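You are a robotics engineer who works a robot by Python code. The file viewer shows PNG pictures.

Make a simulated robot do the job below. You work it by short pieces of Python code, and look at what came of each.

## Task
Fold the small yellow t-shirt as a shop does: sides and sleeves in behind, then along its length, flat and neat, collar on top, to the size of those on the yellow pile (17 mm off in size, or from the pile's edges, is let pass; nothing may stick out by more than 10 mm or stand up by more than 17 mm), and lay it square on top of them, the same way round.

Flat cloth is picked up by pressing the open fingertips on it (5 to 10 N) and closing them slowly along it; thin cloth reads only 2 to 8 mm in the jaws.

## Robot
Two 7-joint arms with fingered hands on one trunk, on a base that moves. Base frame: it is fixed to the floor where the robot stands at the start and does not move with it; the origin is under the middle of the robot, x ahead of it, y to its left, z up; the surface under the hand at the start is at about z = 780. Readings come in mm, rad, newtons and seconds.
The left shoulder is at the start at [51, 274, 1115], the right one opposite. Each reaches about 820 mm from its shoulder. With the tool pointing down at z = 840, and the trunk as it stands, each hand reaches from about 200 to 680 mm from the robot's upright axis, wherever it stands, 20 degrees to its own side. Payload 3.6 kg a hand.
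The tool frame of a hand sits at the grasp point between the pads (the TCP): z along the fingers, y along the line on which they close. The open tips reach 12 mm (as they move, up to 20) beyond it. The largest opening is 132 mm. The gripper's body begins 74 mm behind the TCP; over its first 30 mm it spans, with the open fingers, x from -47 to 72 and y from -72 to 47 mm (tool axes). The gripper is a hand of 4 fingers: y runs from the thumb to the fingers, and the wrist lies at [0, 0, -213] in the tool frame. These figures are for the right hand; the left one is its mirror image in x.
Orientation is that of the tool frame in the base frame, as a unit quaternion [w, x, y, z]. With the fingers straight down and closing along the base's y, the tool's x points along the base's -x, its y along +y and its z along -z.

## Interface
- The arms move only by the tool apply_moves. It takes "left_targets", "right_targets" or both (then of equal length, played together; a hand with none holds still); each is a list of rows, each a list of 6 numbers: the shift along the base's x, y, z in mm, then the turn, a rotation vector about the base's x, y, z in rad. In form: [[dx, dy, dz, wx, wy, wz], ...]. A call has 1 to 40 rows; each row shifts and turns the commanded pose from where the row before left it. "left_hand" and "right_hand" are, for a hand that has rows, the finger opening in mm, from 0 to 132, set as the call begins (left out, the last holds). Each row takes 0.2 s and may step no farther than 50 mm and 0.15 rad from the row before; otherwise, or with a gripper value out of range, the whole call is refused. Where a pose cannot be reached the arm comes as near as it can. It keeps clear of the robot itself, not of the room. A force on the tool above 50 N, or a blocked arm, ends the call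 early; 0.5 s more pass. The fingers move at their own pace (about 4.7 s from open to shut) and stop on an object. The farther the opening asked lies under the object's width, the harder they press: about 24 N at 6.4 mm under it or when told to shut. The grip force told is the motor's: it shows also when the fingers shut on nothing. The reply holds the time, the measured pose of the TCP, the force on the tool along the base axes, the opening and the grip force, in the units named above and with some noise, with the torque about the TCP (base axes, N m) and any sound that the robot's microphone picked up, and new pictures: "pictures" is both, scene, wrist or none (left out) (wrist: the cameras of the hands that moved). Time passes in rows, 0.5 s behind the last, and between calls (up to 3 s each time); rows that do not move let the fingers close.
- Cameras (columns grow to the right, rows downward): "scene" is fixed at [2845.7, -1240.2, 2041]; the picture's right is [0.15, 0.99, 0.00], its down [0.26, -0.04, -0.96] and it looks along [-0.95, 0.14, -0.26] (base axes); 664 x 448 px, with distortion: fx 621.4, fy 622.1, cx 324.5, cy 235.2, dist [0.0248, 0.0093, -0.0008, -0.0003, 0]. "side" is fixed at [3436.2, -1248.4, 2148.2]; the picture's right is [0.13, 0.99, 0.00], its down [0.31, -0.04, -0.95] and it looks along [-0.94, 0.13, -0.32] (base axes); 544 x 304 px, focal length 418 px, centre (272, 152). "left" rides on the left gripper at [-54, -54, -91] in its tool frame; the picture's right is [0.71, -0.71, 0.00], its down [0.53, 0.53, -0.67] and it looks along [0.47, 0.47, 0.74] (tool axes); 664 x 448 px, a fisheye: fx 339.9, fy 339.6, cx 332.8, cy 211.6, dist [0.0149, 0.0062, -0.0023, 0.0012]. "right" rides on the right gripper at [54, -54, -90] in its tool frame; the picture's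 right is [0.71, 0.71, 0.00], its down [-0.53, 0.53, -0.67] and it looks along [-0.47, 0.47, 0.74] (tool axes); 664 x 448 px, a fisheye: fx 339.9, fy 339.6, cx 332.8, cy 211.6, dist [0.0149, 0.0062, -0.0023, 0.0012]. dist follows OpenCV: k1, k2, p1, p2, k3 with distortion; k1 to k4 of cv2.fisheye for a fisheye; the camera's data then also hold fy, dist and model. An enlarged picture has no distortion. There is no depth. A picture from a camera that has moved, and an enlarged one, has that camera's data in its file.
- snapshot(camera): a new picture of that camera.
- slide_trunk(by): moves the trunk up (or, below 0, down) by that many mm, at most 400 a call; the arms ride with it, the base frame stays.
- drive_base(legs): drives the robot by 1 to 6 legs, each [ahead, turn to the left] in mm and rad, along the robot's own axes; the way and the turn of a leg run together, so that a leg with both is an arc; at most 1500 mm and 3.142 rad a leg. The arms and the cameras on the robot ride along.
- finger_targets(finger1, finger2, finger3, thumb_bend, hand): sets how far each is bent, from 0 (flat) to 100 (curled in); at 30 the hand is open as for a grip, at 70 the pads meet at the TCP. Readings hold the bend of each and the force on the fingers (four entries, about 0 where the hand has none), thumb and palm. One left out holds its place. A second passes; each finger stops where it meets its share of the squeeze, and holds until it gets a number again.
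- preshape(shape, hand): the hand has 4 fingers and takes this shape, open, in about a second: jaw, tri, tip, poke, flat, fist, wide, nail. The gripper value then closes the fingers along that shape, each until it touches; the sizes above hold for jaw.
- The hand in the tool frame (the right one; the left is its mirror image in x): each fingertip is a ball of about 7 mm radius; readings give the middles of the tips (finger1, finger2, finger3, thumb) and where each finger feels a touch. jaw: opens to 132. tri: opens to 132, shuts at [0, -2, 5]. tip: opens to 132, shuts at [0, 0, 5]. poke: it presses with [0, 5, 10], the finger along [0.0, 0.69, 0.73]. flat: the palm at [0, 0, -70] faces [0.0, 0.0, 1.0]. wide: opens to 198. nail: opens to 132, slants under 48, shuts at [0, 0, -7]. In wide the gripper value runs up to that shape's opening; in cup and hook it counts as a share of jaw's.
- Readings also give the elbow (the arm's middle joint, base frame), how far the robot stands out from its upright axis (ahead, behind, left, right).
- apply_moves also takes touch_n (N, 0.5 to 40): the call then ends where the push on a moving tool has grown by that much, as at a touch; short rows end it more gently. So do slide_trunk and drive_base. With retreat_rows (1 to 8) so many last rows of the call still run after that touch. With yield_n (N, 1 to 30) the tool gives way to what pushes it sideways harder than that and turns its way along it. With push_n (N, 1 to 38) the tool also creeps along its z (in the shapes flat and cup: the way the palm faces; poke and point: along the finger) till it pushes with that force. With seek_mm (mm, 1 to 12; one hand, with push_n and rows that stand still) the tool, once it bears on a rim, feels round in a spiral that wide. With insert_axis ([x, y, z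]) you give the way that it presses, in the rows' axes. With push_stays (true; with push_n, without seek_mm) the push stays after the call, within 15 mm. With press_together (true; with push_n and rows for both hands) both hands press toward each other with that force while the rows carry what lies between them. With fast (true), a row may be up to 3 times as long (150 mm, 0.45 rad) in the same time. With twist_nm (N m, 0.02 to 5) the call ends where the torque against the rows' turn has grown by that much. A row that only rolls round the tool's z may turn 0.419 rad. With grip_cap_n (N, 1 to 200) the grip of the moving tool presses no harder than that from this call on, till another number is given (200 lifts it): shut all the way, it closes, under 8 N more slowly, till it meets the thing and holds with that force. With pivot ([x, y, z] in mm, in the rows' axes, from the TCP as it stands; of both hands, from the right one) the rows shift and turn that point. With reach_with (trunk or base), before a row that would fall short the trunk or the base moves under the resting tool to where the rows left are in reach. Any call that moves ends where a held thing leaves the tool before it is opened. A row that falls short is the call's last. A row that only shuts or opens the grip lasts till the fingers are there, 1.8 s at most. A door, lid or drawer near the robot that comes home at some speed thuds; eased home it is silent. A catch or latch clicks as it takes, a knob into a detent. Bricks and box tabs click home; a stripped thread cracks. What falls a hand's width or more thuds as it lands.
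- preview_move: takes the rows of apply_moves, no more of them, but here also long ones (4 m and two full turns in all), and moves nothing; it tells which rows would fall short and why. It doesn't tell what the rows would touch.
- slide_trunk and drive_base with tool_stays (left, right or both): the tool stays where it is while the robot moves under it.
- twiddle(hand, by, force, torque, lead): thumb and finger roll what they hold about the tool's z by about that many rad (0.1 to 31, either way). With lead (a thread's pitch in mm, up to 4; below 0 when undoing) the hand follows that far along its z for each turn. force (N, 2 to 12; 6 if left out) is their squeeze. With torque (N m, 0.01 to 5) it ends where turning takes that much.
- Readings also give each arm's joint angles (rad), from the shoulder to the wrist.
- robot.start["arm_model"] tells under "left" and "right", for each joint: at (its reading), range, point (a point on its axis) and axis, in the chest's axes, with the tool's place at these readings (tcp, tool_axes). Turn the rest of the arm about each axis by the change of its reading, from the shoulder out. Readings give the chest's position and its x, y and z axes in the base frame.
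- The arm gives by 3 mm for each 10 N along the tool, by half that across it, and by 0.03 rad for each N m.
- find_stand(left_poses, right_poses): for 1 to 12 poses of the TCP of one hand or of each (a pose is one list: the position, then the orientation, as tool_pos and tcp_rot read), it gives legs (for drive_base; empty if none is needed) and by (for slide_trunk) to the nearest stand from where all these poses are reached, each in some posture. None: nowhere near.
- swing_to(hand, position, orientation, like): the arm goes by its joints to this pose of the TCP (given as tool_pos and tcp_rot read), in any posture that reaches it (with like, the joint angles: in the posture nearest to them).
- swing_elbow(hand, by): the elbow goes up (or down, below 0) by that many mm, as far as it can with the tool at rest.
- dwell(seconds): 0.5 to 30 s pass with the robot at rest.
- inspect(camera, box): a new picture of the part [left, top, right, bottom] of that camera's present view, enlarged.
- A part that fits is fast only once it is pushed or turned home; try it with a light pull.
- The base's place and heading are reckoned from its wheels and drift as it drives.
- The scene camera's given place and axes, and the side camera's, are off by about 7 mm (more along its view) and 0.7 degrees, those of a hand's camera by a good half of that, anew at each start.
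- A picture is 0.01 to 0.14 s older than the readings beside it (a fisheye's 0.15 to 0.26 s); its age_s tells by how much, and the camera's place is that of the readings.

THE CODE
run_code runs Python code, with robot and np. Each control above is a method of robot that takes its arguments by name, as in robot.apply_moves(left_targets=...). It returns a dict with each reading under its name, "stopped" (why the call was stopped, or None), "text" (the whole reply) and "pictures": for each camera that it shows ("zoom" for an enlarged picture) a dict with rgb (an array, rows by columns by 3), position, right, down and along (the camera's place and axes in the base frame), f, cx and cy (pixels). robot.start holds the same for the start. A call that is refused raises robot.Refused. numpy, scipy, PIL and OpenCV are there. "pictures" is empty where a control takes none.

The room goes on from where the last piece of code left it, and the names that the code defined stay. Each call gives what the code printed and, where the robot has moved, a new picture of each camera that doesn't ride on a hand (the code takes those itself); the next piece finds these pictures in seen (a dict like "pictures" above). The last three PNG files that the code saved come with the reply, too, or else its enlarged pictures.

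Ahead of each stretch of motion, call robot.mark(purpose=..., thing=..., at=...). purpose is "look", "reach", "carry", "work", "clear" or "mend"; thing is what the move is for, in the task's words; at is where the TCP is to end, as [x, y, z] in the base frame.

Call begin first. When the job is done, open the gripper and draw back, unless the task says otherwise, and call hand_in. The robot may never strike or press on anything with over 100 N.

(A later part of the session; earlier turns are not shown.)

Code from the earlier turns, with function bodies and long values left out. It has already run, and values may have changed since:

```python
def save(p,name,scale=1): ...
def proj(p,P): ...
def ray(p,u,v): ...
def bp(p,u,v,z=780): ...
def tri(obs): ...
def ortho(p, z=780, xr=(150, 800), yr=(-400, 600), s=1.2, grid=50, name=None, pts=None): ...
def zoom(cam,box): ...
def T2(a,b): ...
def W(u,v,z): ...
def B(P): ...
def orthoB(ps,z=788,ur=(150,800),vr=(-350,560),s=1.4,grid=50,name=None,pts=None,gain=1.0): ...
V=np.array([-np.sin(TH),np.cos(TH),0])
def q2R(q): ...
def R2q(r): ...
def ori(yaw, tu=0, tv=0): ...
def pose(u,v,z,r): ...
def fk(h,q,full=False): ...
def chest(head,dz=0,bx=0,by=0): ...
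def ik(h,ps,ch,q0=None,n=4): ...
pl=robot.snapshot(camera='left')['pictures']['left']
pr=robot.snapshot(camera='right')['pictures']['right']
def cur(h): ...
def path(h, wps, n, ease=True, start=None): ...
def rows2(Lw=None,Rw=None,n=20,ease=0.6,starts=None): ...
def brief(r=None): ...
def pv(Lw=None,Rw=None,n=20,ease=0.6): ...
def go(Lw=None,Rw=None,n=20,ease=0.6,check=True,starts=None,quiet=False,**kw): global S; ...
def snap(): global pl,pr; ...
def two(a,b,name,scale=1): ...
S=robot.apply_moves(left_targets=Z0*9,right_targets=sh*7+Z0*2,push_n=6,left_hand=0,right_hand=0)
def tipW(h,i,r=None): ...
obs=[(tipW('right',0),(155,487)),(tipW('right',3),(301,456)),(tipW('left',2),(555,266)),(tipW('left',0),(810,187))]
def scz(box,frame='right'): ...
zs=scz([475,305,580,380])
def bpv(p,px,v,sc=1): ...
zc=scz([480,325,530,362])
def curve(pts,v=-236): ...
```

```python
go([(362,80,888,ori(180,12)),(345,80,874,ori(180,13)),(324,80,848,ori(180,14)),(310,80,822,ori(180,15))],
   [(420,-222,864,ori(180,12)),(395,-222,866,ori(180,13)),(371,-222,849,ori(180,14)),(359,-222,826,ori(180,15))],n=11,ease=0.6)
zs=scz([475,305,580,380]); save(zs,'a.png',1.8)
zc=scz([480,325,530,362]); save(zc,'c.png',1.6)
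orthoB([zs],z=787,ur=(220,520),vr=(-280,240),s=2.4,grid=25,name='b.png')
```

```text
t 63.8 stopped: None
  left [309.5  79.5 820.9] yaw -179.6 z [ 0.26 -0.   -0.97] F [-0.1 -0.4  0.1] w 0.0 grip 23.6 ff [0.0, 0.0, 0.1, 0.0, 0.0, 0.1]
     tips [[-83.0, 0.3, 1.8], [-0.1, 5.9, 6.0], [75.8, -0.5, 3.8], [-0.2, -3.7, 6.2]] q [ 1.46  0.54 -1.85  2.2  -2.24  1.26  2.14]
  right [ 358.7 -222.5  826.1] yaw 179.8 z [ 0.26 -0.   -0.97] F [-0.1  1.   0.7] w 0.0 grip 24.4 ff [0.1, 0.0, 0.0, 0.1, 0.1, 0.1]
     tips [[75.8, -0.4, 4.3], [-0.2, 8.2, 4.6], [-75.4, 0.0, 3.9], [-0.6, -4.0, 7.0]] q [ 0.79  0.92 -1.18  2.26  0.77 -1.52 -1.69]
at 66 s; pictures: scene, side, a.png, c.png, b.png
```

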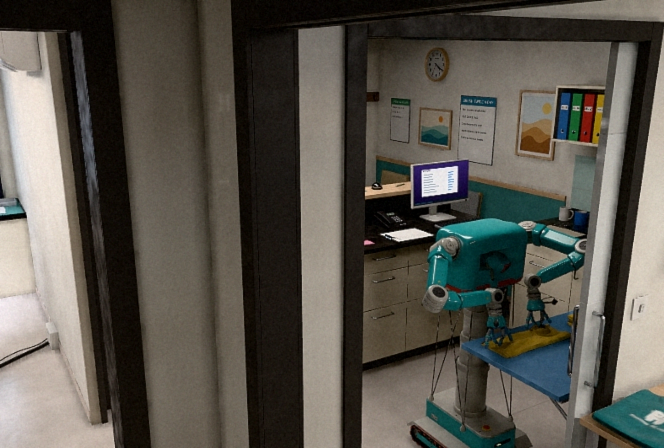

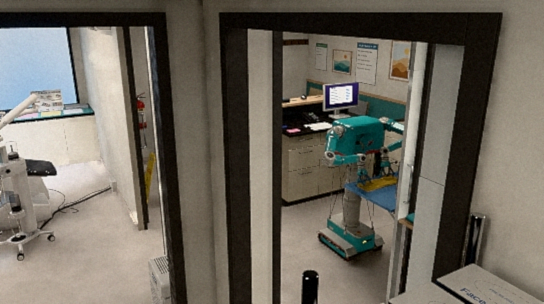

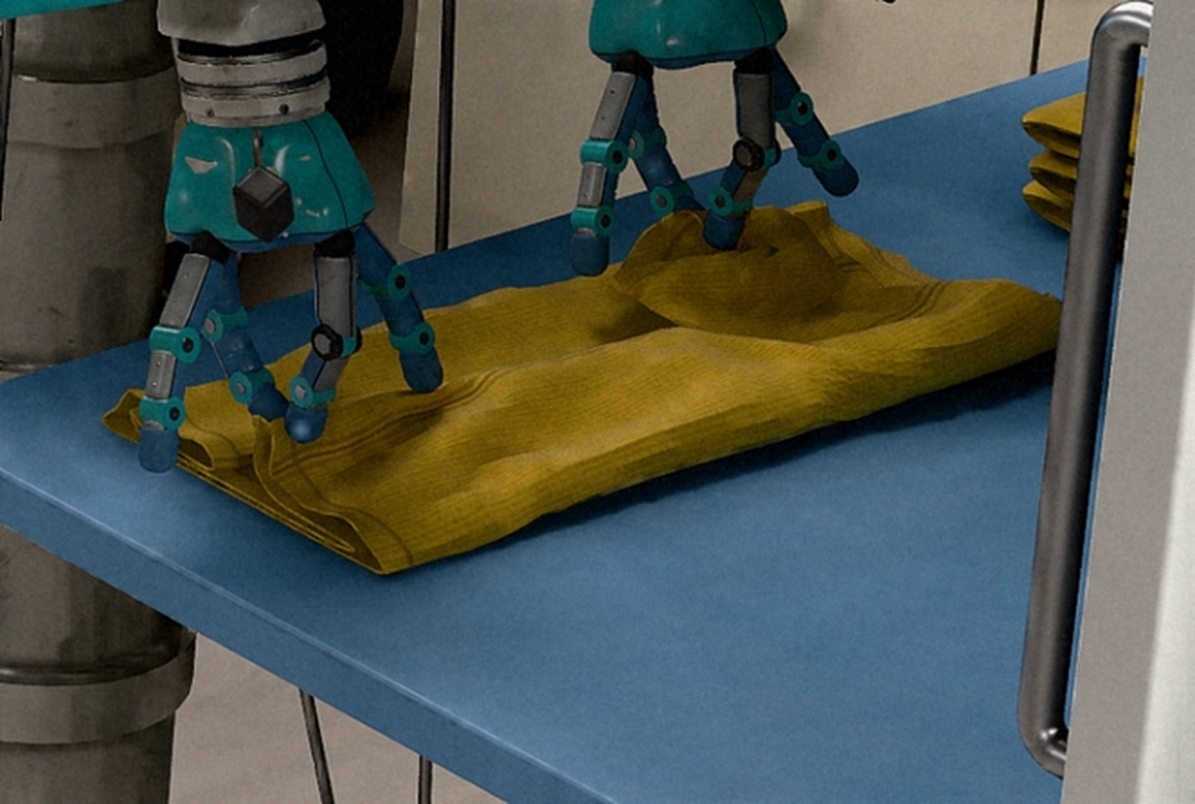

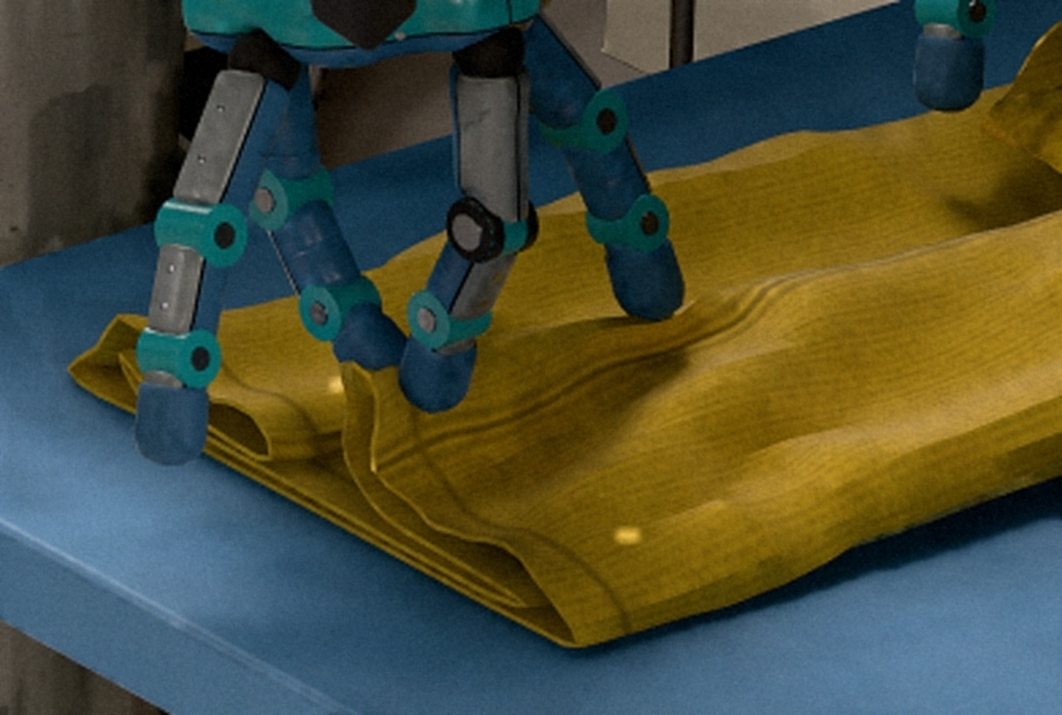

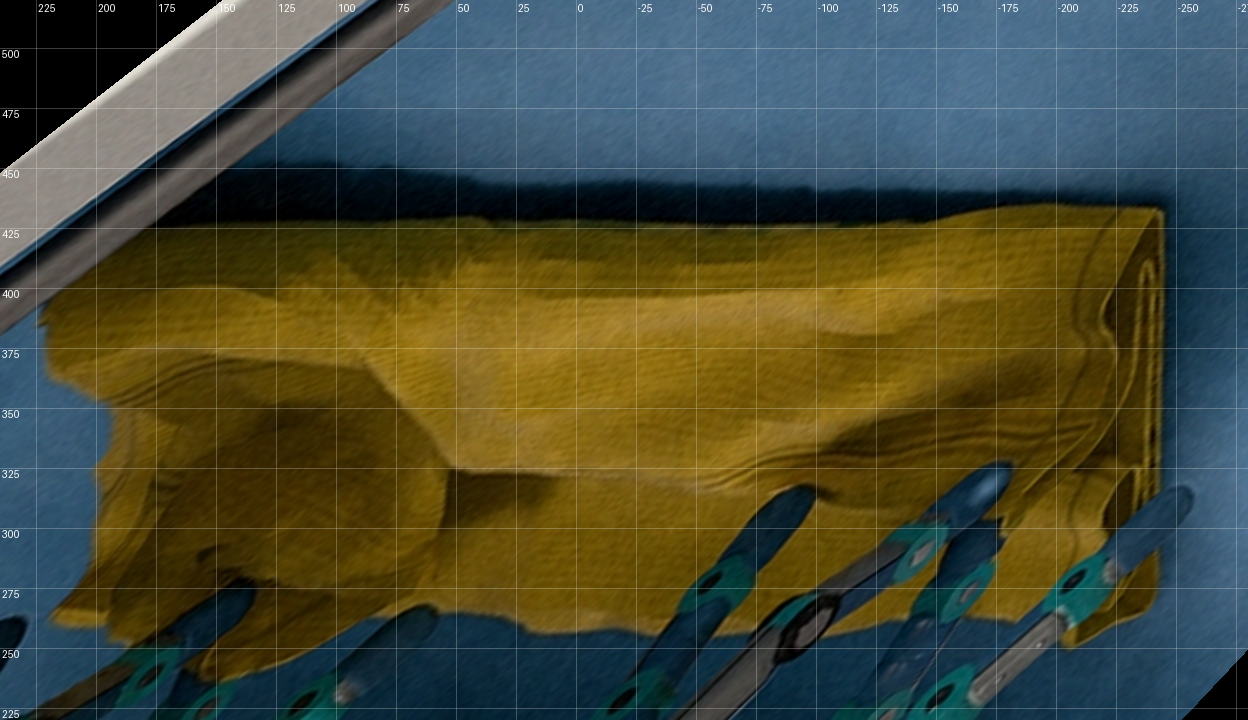

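```python
robot.mark(purpose='clear',thing='small yellow t-shirt',at=[float(a) for a in W(300,80,880)])
go([(303,80,815,ori(180,15))],[(352,-222,819,ori(180,15))],n=3,ease=0,left_hand=22,right_hand=22,quiet=True)
go([(297,80,850,ori(180,10)),(330,60,930,ori(170,5))],[(345,-222,855,ori(180,10)),(335,-222,935,ori(170,3))],n=7)
zs=scz([475,305,580,380]); save(zs,'a.png',1.8)
snap(); za=zoom('left',[200,0,664,300]); zb=zoom('right',[60,0,520,300])
a=orthoB([pl,za],z=786,ur=(220,500),vr=(-280,240),s=2.4,grid=25,name='b.png'); b=orthoB([pr,zb],z=795,ur=(220,500),vr=(-280,240),s=2.4,grid=25,name='c.png')
```

```text
t 68.4 stopped: stopped in row 2 (left hand): the held thing left the tool; the commanded pose is now the measured one
  left [297.6  80.6 839.2] yaw 179.7 z [ 0.2  -0.   -0.98] F [-0.2 -0.2  0.1] w 22.6 grip 0.1 ff [0.1, 0.1, 0.1, 0.0, 0.0, 0.0]
     tips [[-95.7, 0.1, -8.7], [-0.2, 16.5, 5.7], [95.4, -0.8, -8.5], [-0.7, -17.7, 5.4]] q [ 1.49  0.57 -1.81  2.25 -2.14  1.26  2.1 ]
  right [ 347.7 -222.5  844. ] yaw -179.9 z [ 0.2   0.   -0.98] F [-0.5  0.9  0.2] w 21.6 grip 0.0 ff [0.0, 0.1, 0.0, 0.1, 0.0, 0.1]
     tips [[94.8, 0.4, -7.4], [0.9, 17.0, 5.1], [-95.7, -0.5, -10.4], [-0.2, -18.6, 4.8]] q [ 0.81  0.94 -1.13  2.29  0.89 -1.56 -1.7 ]
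at 68 s; pictures: scene, side, a.png, b.png, c.png
```

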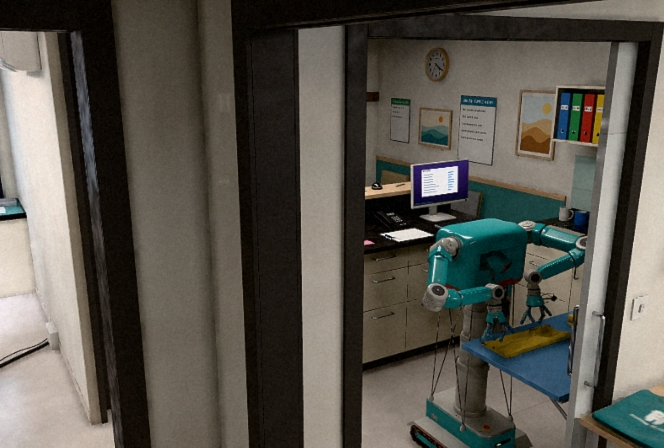

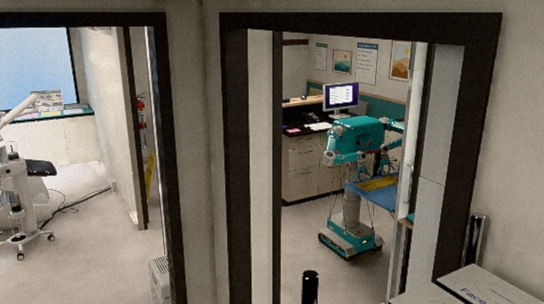

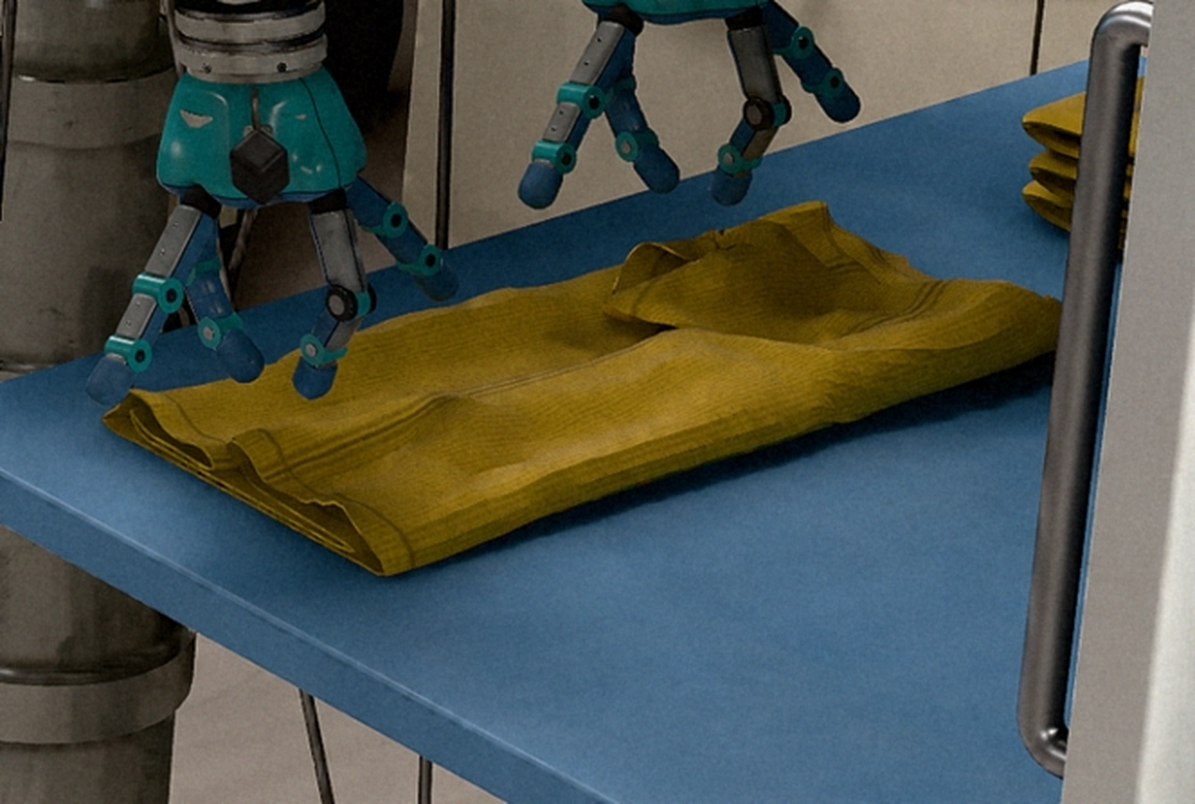

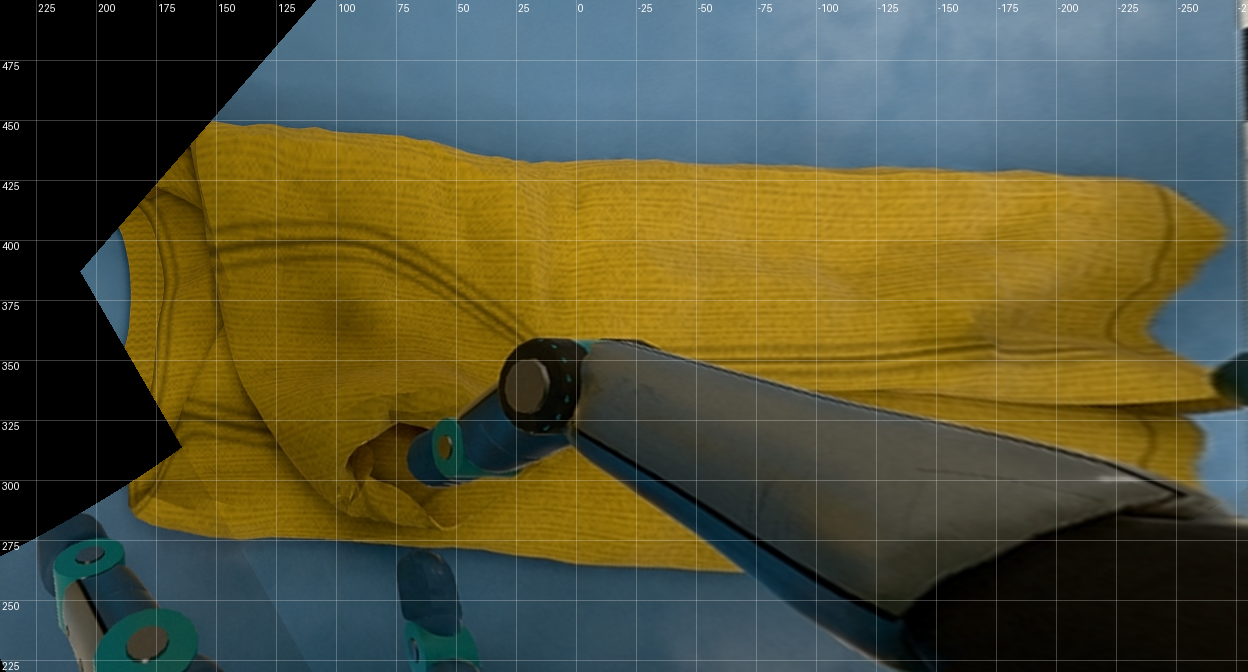

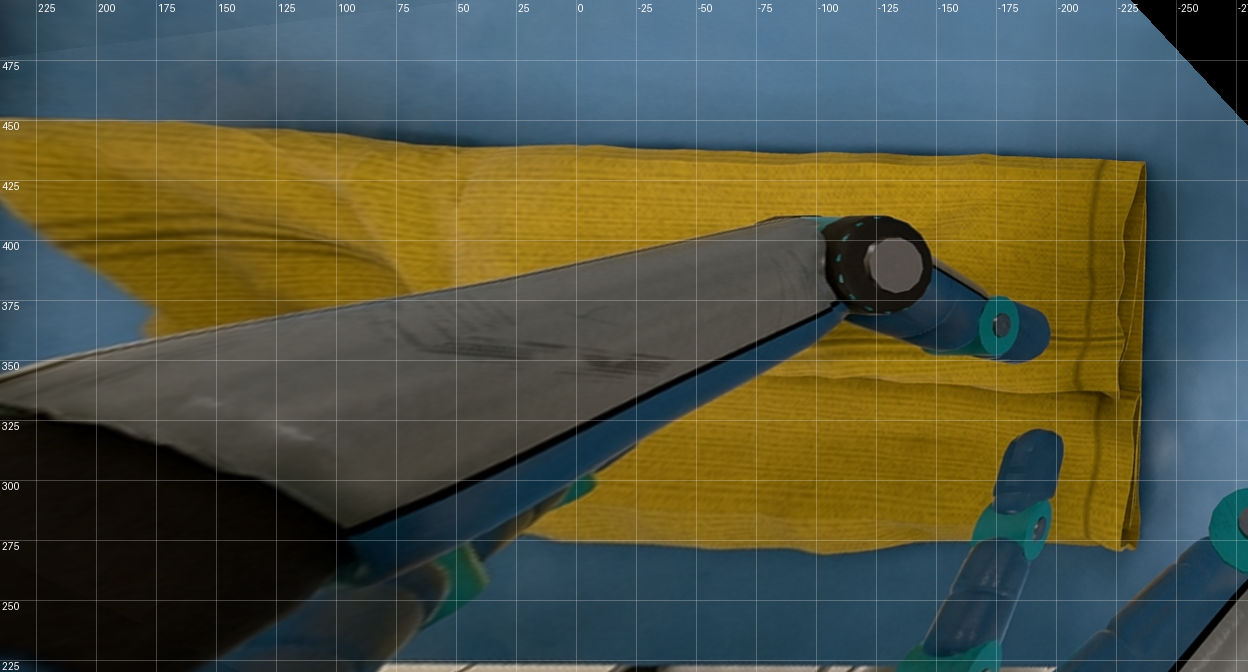

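```python
c=proj(pl,W(320,80,800)); print(c)
za=zoom('left',[int(c[0]-130),int(max(0,c[1]-130)),int(c[0]+130),int(c[1]+130)]); save(za,'a.png',1.5)
zs=scz([520,312,575,350],'left'); save(zs,'b.png',1.8)
zb=zoom('right',[20,230,220,430]); save(zb,'c.png',1.5)
```

```text
[358.91426442 119.04183299]
at 68 s; pictures: a.png, b.png, c.png
```

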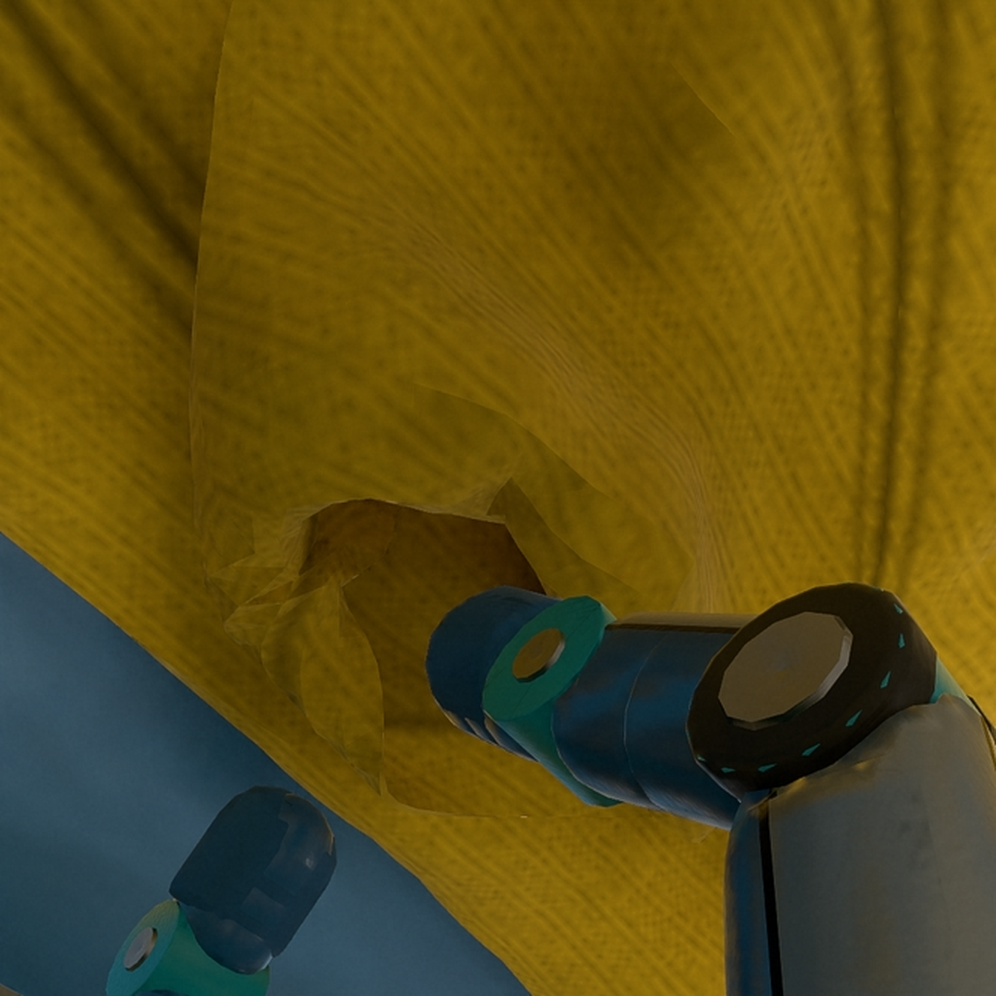

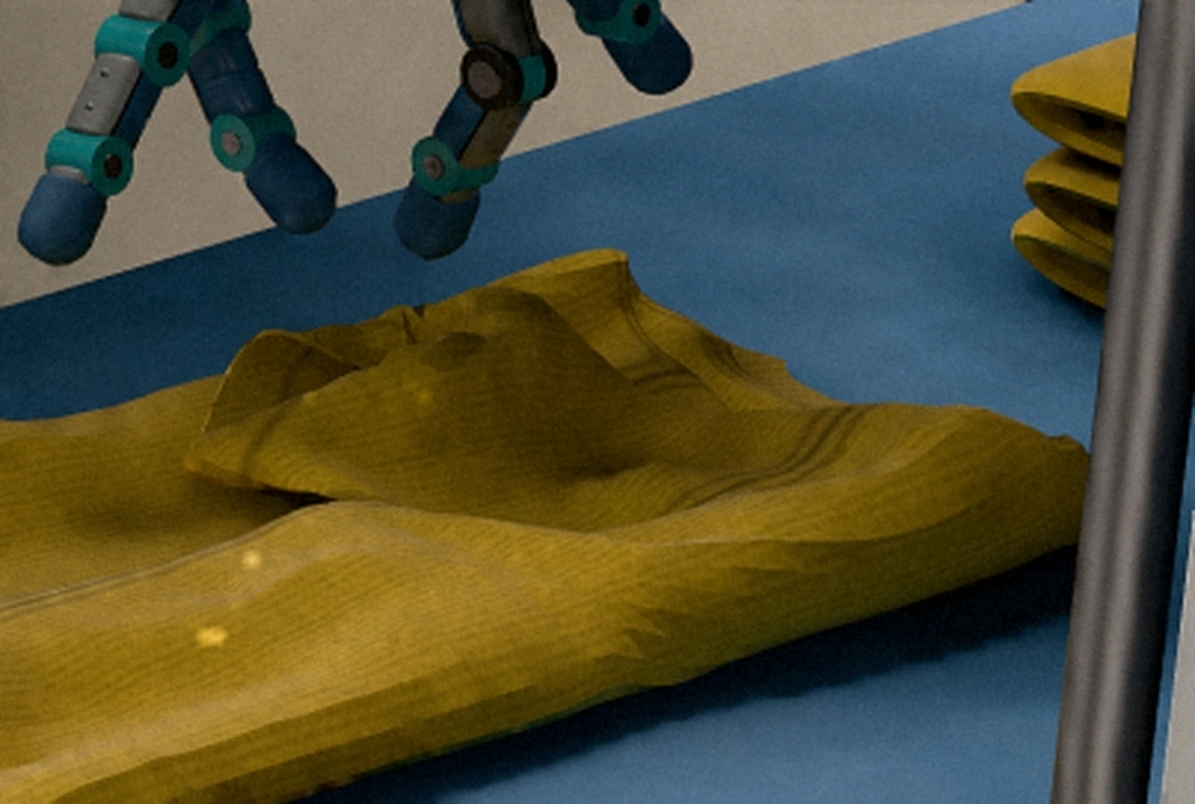

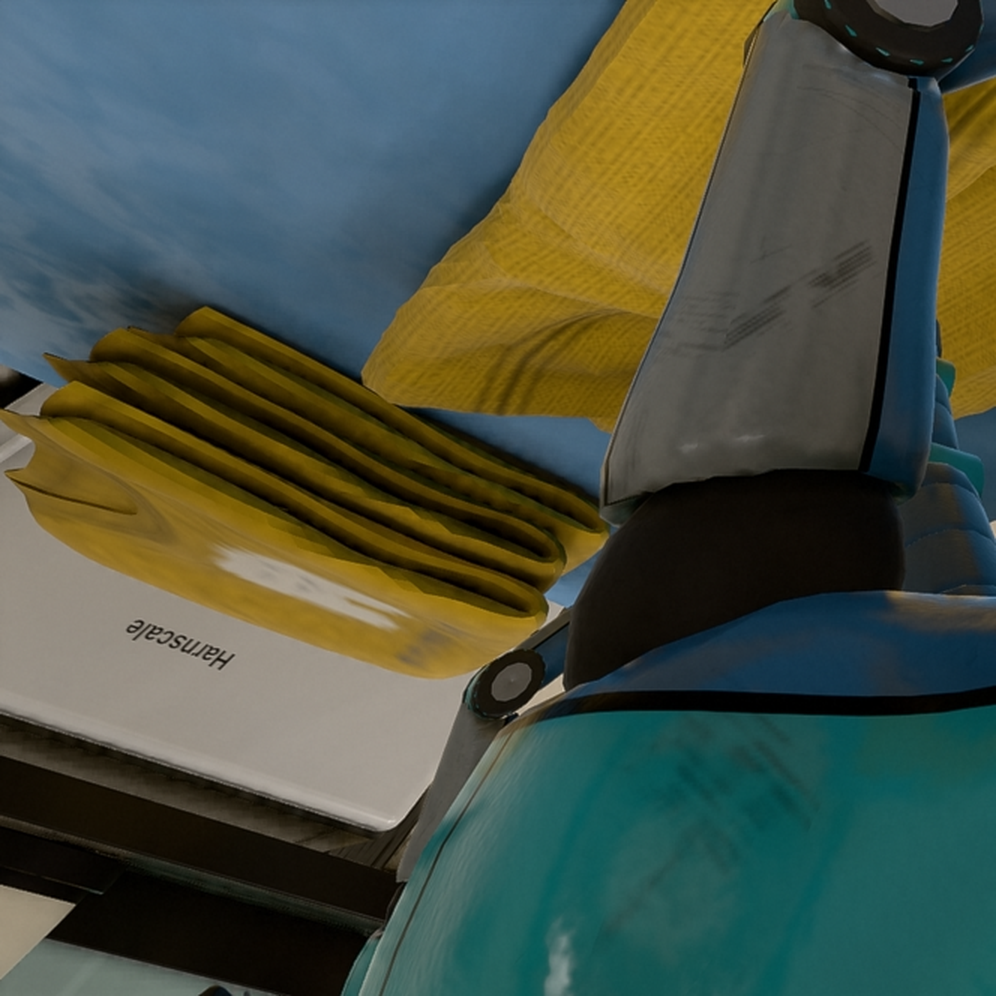

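```python
for n,a,b in [('back cuff corner',(385,795),(265,331)),('crumple',(250,610),(415,310)),('front edge',(370,498),(455,340)),('front edge2',(510,482),(355,372)),('dome',(260,400),(520,292))]:
    X,e=tri([(za,a[0]/1.5,a[1]/1.5),(zs,b[0]/1.8,b[1]/1.8)]); print(n,B(X).round(1),e)
for px,v in [((960,405),165),((1085,455),165),((1080,545),165),((830,545),100),((850,625),100),((640,545),30),((660,685),30),((620,252),178)]: print(px,bpv(zs,px,v,1.8).round(0))
```

```text
back cuff corner [286.   64.3 802.4] [array([ 0.5, -2.4]), array([-0.9, -0.8])]
crumple [296.8  99.3 804.5] [array([ 1.4, -9.6]), array([-4. , -2.3])]
front edge [315.1  95.6 803.6] [array([-0.7,  5.3]), array([2.5, 1. ])]
front edge2 [319.5  74.5 797.7] [array([-10. ,  60.3]), array([29.4, 11. ])]
dome [315.9 114.6 811.6] [array([-0.3,  4.3]), array([1.8, 0.6])]
(960, 405) [397. 165. 804.]
(1085, 455) [430. 165. 805.]
(1080, 545) [432. 165. 784.]
(830, 545) [416. 100. 793.]
(850, 625) [424. 100. 776.]
(640, 545) [421.  30. 811.]
(660, 685) [430.  30. 781.]
(620, 252) [291. 178. 798.]
at 68 s; pictures: none, as the robot has not moved
```

```python
robot.mark(purpose='work',thing='small yellow t-shirt: smooth the second sleeve flat',at=[float(a) for a in W(298,90,805)])
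go([(335,92,855,ori(140)),(368,99,835,ori(100)),(368,99,806,ori(92))],[(325,-212,880,ori(145)),(298,-203,885,ori(110)),(290,-201,880,ori(105))],n=15,ease=0.4,left_hand=24,right_hand=50)
go([(298,90,805,ori(92))],None,n=7,ease=0.5)
zs=scz([520,312,575,350],'left'); save(zs,'b.png',1.8)
snap(); save(pl,'a.png',1.6)
```

```text
t 71.9 stopped: None
  left [368.5  98.9 805.9] yaw 92.1 z [-0. -0. -1.] F [-0.1 -0.2  0.1] w 24.2 grip 0.0 ff [0.0, 0.0, 0.0, 0.0, 0.1, 0.0]
     tips [[-95.7, 0.1, -8.7], [0.5, 18.2, 5.2], [95.4, -0.8, -8.5], [0.3, -18.9, 5.0]] q [ 1.55  0.6  -1.92  1.87 -1.73  0.94  0.07]
  right [ 290.5 -200.5  880.1] yaw 105.1 z [ 0. -0. -1.] F [0.6 0.3 0.3] w 49.4 grip 0.0 ff [0.1, 0.0, 0.0, 0.1, 0.0, 0.0]
     tips [[94.8, 0.4, -7.4], [0.1, 32.7, 5.2], [-95.7, -0.5, -10.4], [0.7, -31.3, 4.4]] q [ 0.86  0.87 -1.06  2.37  1.17 -1.72 -0.27]
t 73.7 stopped: None
  left [297.   90.4 804.9] yaw 92.2 z [-0. -0. -1.] F [0. 0. 0.] w 24.2 grip 0.0 ff [0.0, 0.0, 0.0, 0.0, 0.0, 0.0]
     tips [[-95.7, 0.1, -8.7], [0.5, 18.2, 5.2], [95.4, -0.8, -8.5], [0.3, -18.9, 5.0]] q [ 1.55  0.56 -1.94  2.09 -1.91  0.97  0.38]
  right [ 290.6 -200.8  880. ] yaw 105.1 z [ 0. -0. -1.] F [ 0.4 -0.1  0.3] w 49.4 grip 0.1 ff [0.0, 0.0, 0.0, 0.0, 0.0, 0.0]
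     tips [[94.8, 0.4, -7.4], [0.1, 32.7, 5.2], [-95.7, -0.5, -10.4], [0.7, -31.3, 4.4]] q [ 0.86  0.87 -1.06  2.37  1.17 -1.72 -0.27]
at 76 s; pictures: scene, side, b.png, a.png
```

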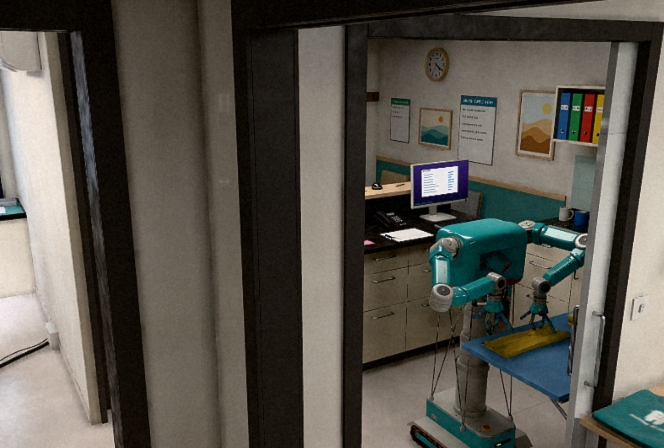

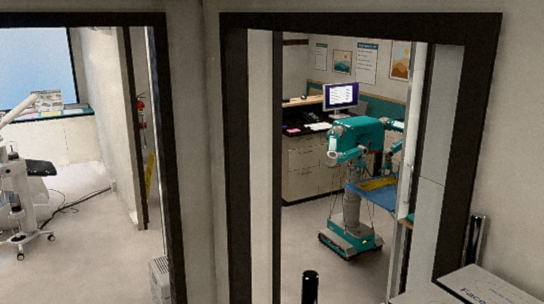

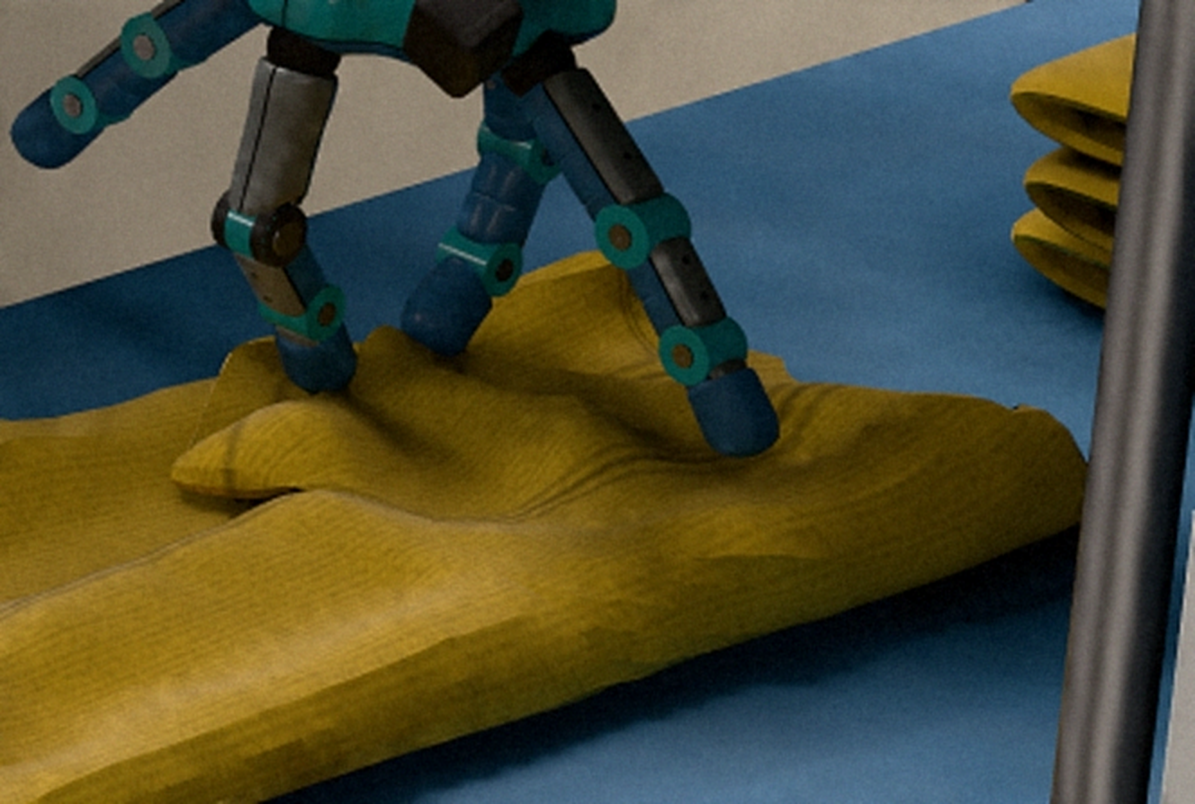

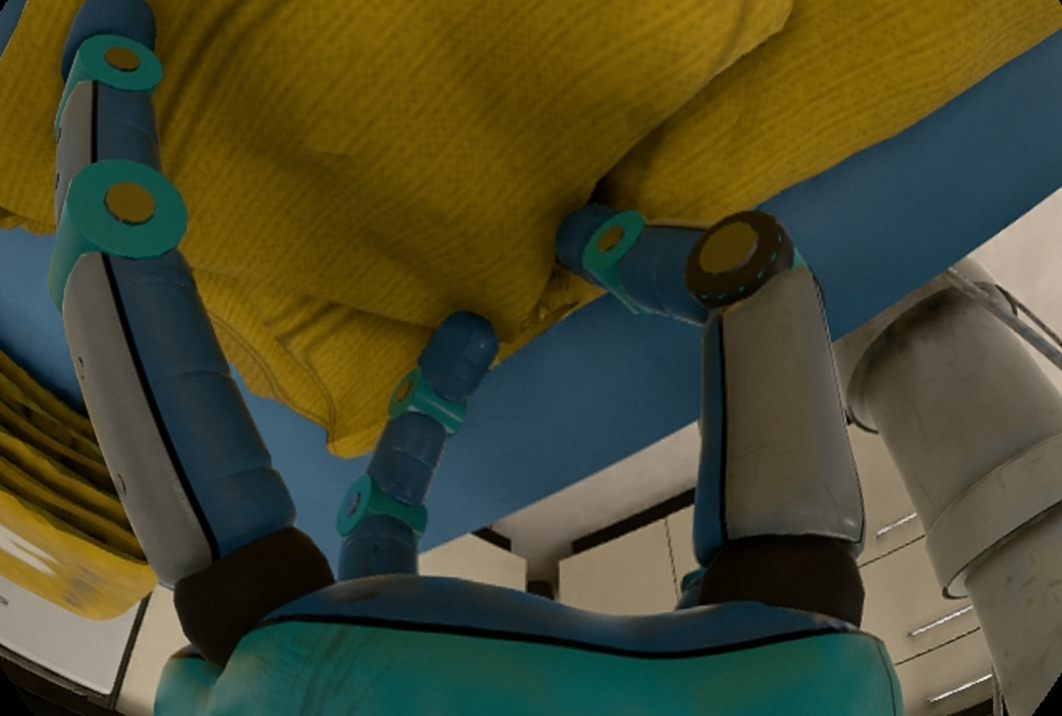

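```python
brief()
robot.mark(purpose='reach',thing='small yellow t-shirt (hem, far corner)',at=[float(a) for a in W(412,-201,790)])
go([(298,88,835,ori(92)),(340,40,915,ori(98)),(400,-30,950,ori(103))],None,n=9,left_hand=50)
zs=scz([475,305,580,380]); save(zs,'a.png',1.8)
snap(); za=zoom('left',[100,0,560,300]); zb=zoom('right',[100,0,560,300])
a=orthoB([pl,za],z=788,ur=(220,500),vr=(-280,240),s=2.4,grid=25,name='b.png'); b=orthoB([pr,zb],z=795,ur=(220,500),vr=(-280,240),s=2.4,grid=25,name='c.png')
pv([(412,-201,870,ori(105)),(412,-201,792,ori(105))],[(290,-201,879,ori(105)),(290,-201,801,ori(105))],n=14)
```

```text
t 73.7 stopped: None
  left [297.   90.4 804.9] yaw 92.2 z [-0. -0. -1.] F [0. 0. 0.] w 24.2 grip 0.0 ff [0.0, 0.0, 0.0, 0.0, 0.0, 0.0]
     tips [[-95.7, 0.1, -8.7], [0.5, 18.2, 5.2], [95.4, -0.8, -8.5], [0.3, -18.9, 5.0]] q [ 1.55  0.56 -1.94  2.09 -1.91  0.97  0.38]
  right [ 290.6 -200.8  880. ] yaw 105.1 z [ 0. -0. -1.] F [ 0.4 -0.1  0.3] w 49.4 grip 0.1 ff [0.0, 0.0, 0.0, 0.0, 0.0, 0.0]
     tips [[94.8, 0.4, -7.4], [0.1, 32.7, 5.2], [-95.7, -0.5, -10.4], [0.7, -31.3, 4.4]] q [ 0.86  0.87 -1.06  2.37  1.17 -1.72 -0.27]
t 78.9 stopped: None
  left [400.3 -31.2 949.9] yaw 102.7 z [ 0.  0. -1.] F [-0.1 -0.2  0.1] w 49.9 grip 0.1 ff [0.0, 0.1, 0.0, 0.1, 0.0, 0.1]
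     tips [[-95.7, 0.1, -8.7], [0.5, 31.7, 4.3], [95.9, 0.2, -10.1], [-0.1, -31.9, 4.7]] q [ 1.8   0.38 -1.64  1.6  -1.34  1.22  0.14]
  right [ 290.7 -201.   879.8] yaw 105.1 z [ 0. -0. -1.] F [ 0.4 -0.1  0.4] w 49.4 grip 0.0 ff [0.1, 0.0, 0.1, 0.1, 0.0, 0.1]
     tips [[94.8, 0.4, -7.4], [0.1, 32.7, 5.2], [-95.7, -0.5, -10.4], [0.7, -31.3, 4.4]] q [ 0.86  0.87 -1.06  2.38  1.18 -1.73 -0.27]
{'left_targets': (np.float64(27.5), np.float64(0.005)), 'right_targets': (np.float64(21.7), np.float64(0.0))}
left hand would fall short: row 6, 7, 8, 9, 10, 11, 12, 13, 14 (row 6: the arm would meet the robot's body; short by 18.0 mm and 0.0 rad; no clear posture reaches the last pose from here; it does with the tool turned by [-0.419, -0.314, 0.0] rad about the base axes; with reach_with the robot looks for a place from which the rows are in reach)
left fingertips at the last pose, as now bent (base frame): [[534.0, 24.0, 802.0], [438.0, -8.0, 787.0], [380.0, -91.0, 802.0], [476.0, -59.0, 788.0]]
right fingertips at the last pose, as now bent (base frame): [[267.0, -136.0, 808.0], [324.0, -54.0, 795.0], [420.0, -22.0, 810.0], [362.0, -105.0, 795.0]]
at 79 s; pictures: scene, side, a.png, b.png, c.png
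```

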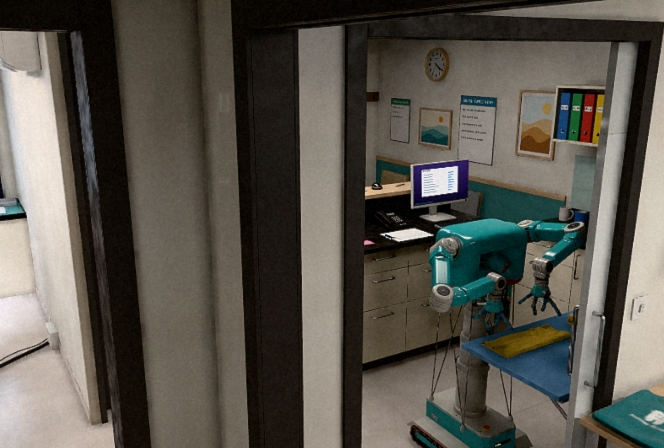

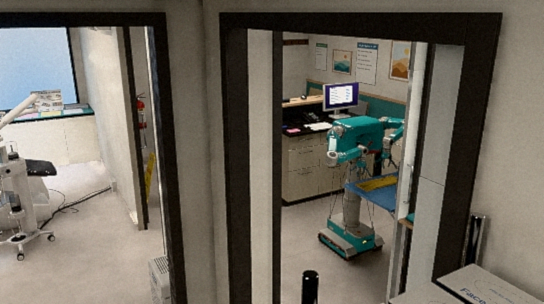

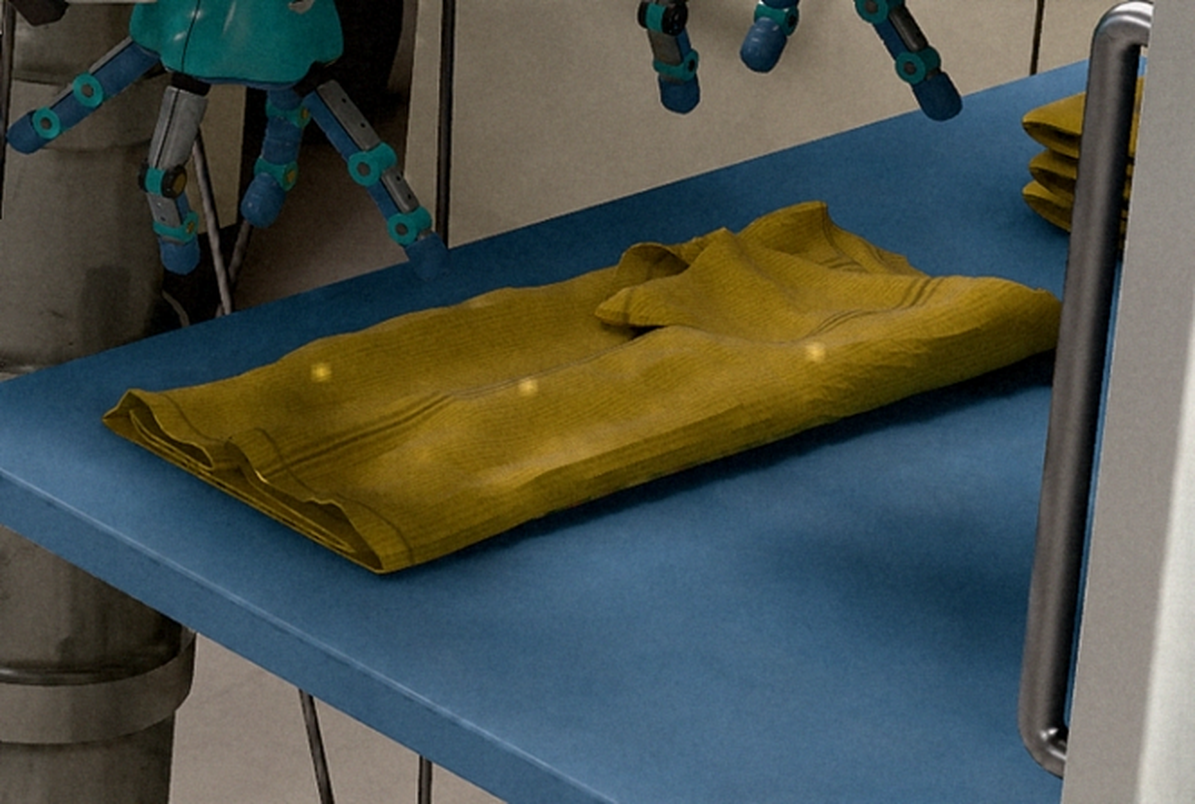

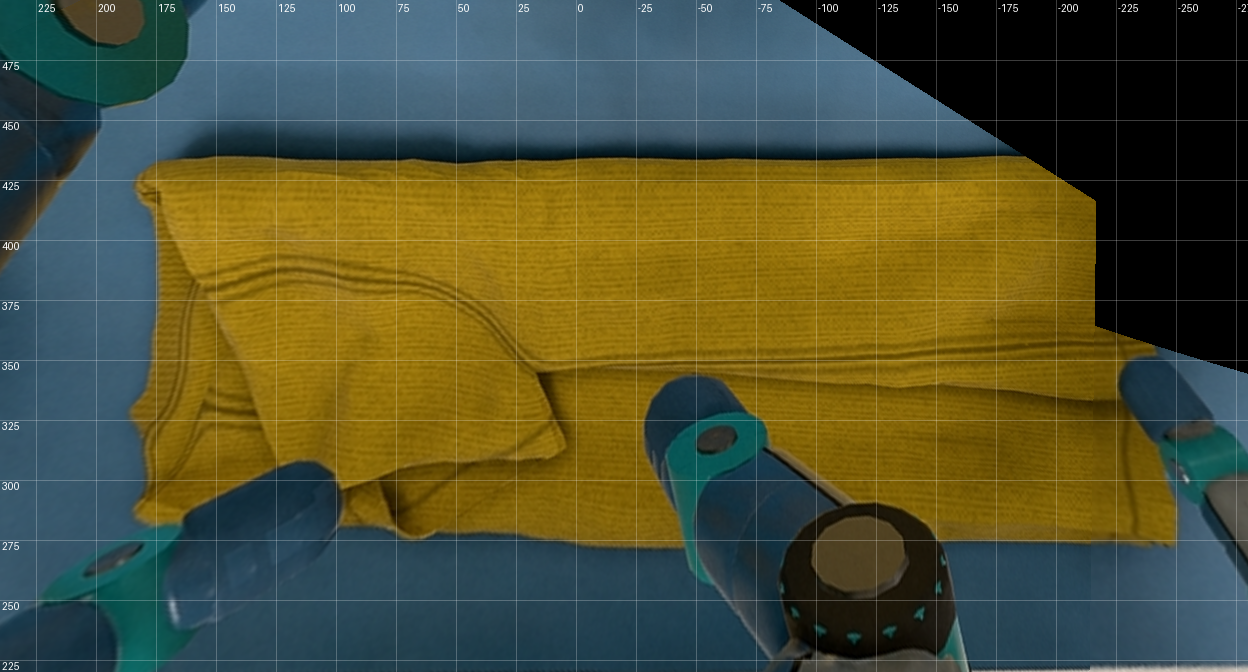

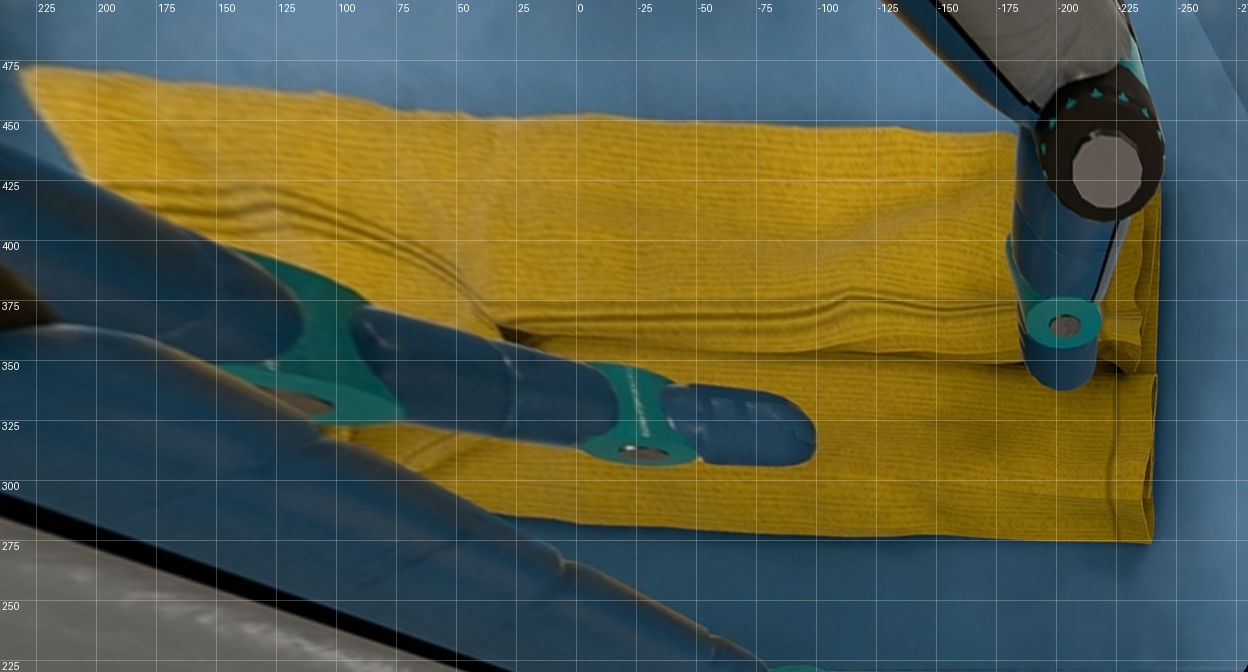

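```python
import re
def pvs(Lw=None,Rw=None,n=12,tag=''):
    a=rows2(Lw,Rw,n,0); t=robot.preview_move(**a)['text']
    t=' | '.join(l for l in t.split('\n') if 'fingertips' not in l)
    t=re.sub(r'; with reach_with[^)]*','',t)
    print(tag,t[:420])
away=[(330,-330,900,ori(105)),(380,-420,900,ori(105))]
for v in (-80,-110,-140,-170,-200):
    pvs([(412,v,870,ori(103)),(412,v,792,ori(103))],away,tag=f'L alone v={v}:')
for d in (122,150,180,210):
    pvs([(470,-60,870,ori(105)),(470,-60,792,ori(105))],[(470-d,-130,879,ori(105)),(470-d,-60,801,ori(105))],tag=f'pair d={d}:')
awayL=[(450,200,950,ori(103)),(450,380,950,ori(103))]
for v in (0,60,100,140):
    pvs(awayL,[(295,v-100,880,ori(105)),(295,v,805,ori(105))],tag=f'R alone v={v}:')
```

```text
L alone v=-80: every row is in reach
L alone v=-110: every row is in reach
L alone v=-140: left hand would fall short: row 9, 10, 11, 12 (row 9: the arm would meet the robot's body; short by 13.0 mm and 0.0 rad; the last pose is in reach with the trunk moved by -100.0 mm)
L alone v=-170: left hand would fall short: row 5, 7, 8, 9, 10, 11, 12 (row 5: the arm would meet the robot's body; short by 21.0 mm and 0.0 rad; the last pose is in reach with the trunk moved by -400.0 mm)
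L alone v=-200: left hand would fall short: row 4, 5, 6, 7, 11 (row 4: the arm would meet the robot's body; short by 18.0 mm and 0.0 rad; no clear posture reaches the last pose from here; it does with the tool turned by [-0.436, -0.297, 0.0] rad about the base axes)
pair d=122: every row is in reach
pair d=150: every row is in reach
pair d=180: every row is in reach
pair d=210: every row is in reach
R alone v=0: every row is in reach
R alone v=60: every row is in reach
R alone v=100: every row is in reach
R alone v=140: right hand would fall short: row 11, 12 (row 11: the arm would meet the robot's body; short by 11.0 mm and 0.0 rad; no clear posture reaches the last pose from here; it does with the tool turned by [0.524, -0.07, 0.0] rad about the base axes)
at 79 s; pictures: scene, side
```

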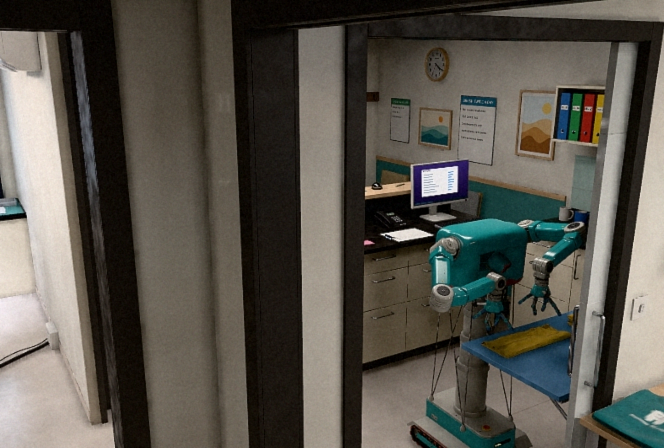

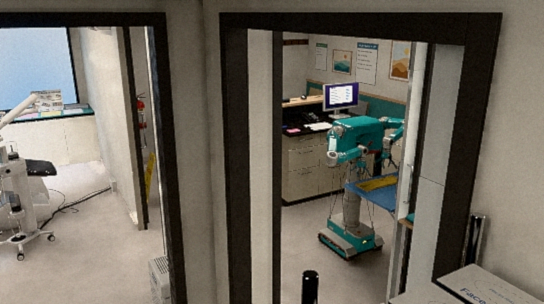

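```python
robot.mark(purpose='mend',thing='small yellow t-shirt: take the second fold to roll it out to the pile\'s width',at=[float(a) for a in W(419,135,795)])
go([(414,100,880,ori(160)),(419,135,835,ori(180)),(419,135,795,ori(180))],[(390,-125,875,ori(160)),(427,-92,843,ori(180)),(427,-92,803,ori(180))],n=17,left_hand=40,right_hand=40)
snap(); two(pl,pr,'a.png',1.35)
zs=scz([475,305,580,380]); save(zs,'b.png',1.8)
a=orthoB([pl],z=792,ur=(280,480),vr=(-20,220),s=3,grid=10); b=orthoB([pr],z=799,ur=(280,480),vr=(-200,40),s=3,grid=10); two(a,b,'c.png')
```

```text
t 82.7 stopped: None
  left [418.7 135.9 795.1] yaw 179.7 z [-0.  0. -1.] F [ 0.  -0.2  0.8] w 39.8 grip 0.0 ff [0.0, 0.0, 0.1, 0.0, 0.0, 0.0]
     tips [[-89.7, 0.5, -4.1], [0.4, 25.4, 4.5], [95.7, 0.4, -8.8], [-0.2, -27.1, 4.5]] q [ 1.53  0.65 -1.94  1.72 -1.63  0.9   1.36]
  right [426.7 -92.  802.4] yaw -179.9 z [ 0. -0. -1.] F [0.  0.3 0.5] w 40.2 grip 0.1 ff [0.1, 0.0, 0.0, 0.0, 0.0, 0.0]
     tips [[91.2, -0.3, -5.9], [0.4, 26.7, 5.7], [-93.1, 0.2, -8.1], [0.2, -25.8, 5.4]] q [ 1.11  0.48 -1.3   1.58  1.17 -1.45 -1.83]
at 83 s; pictures: scene, side, a.png, b.png, c.png
```

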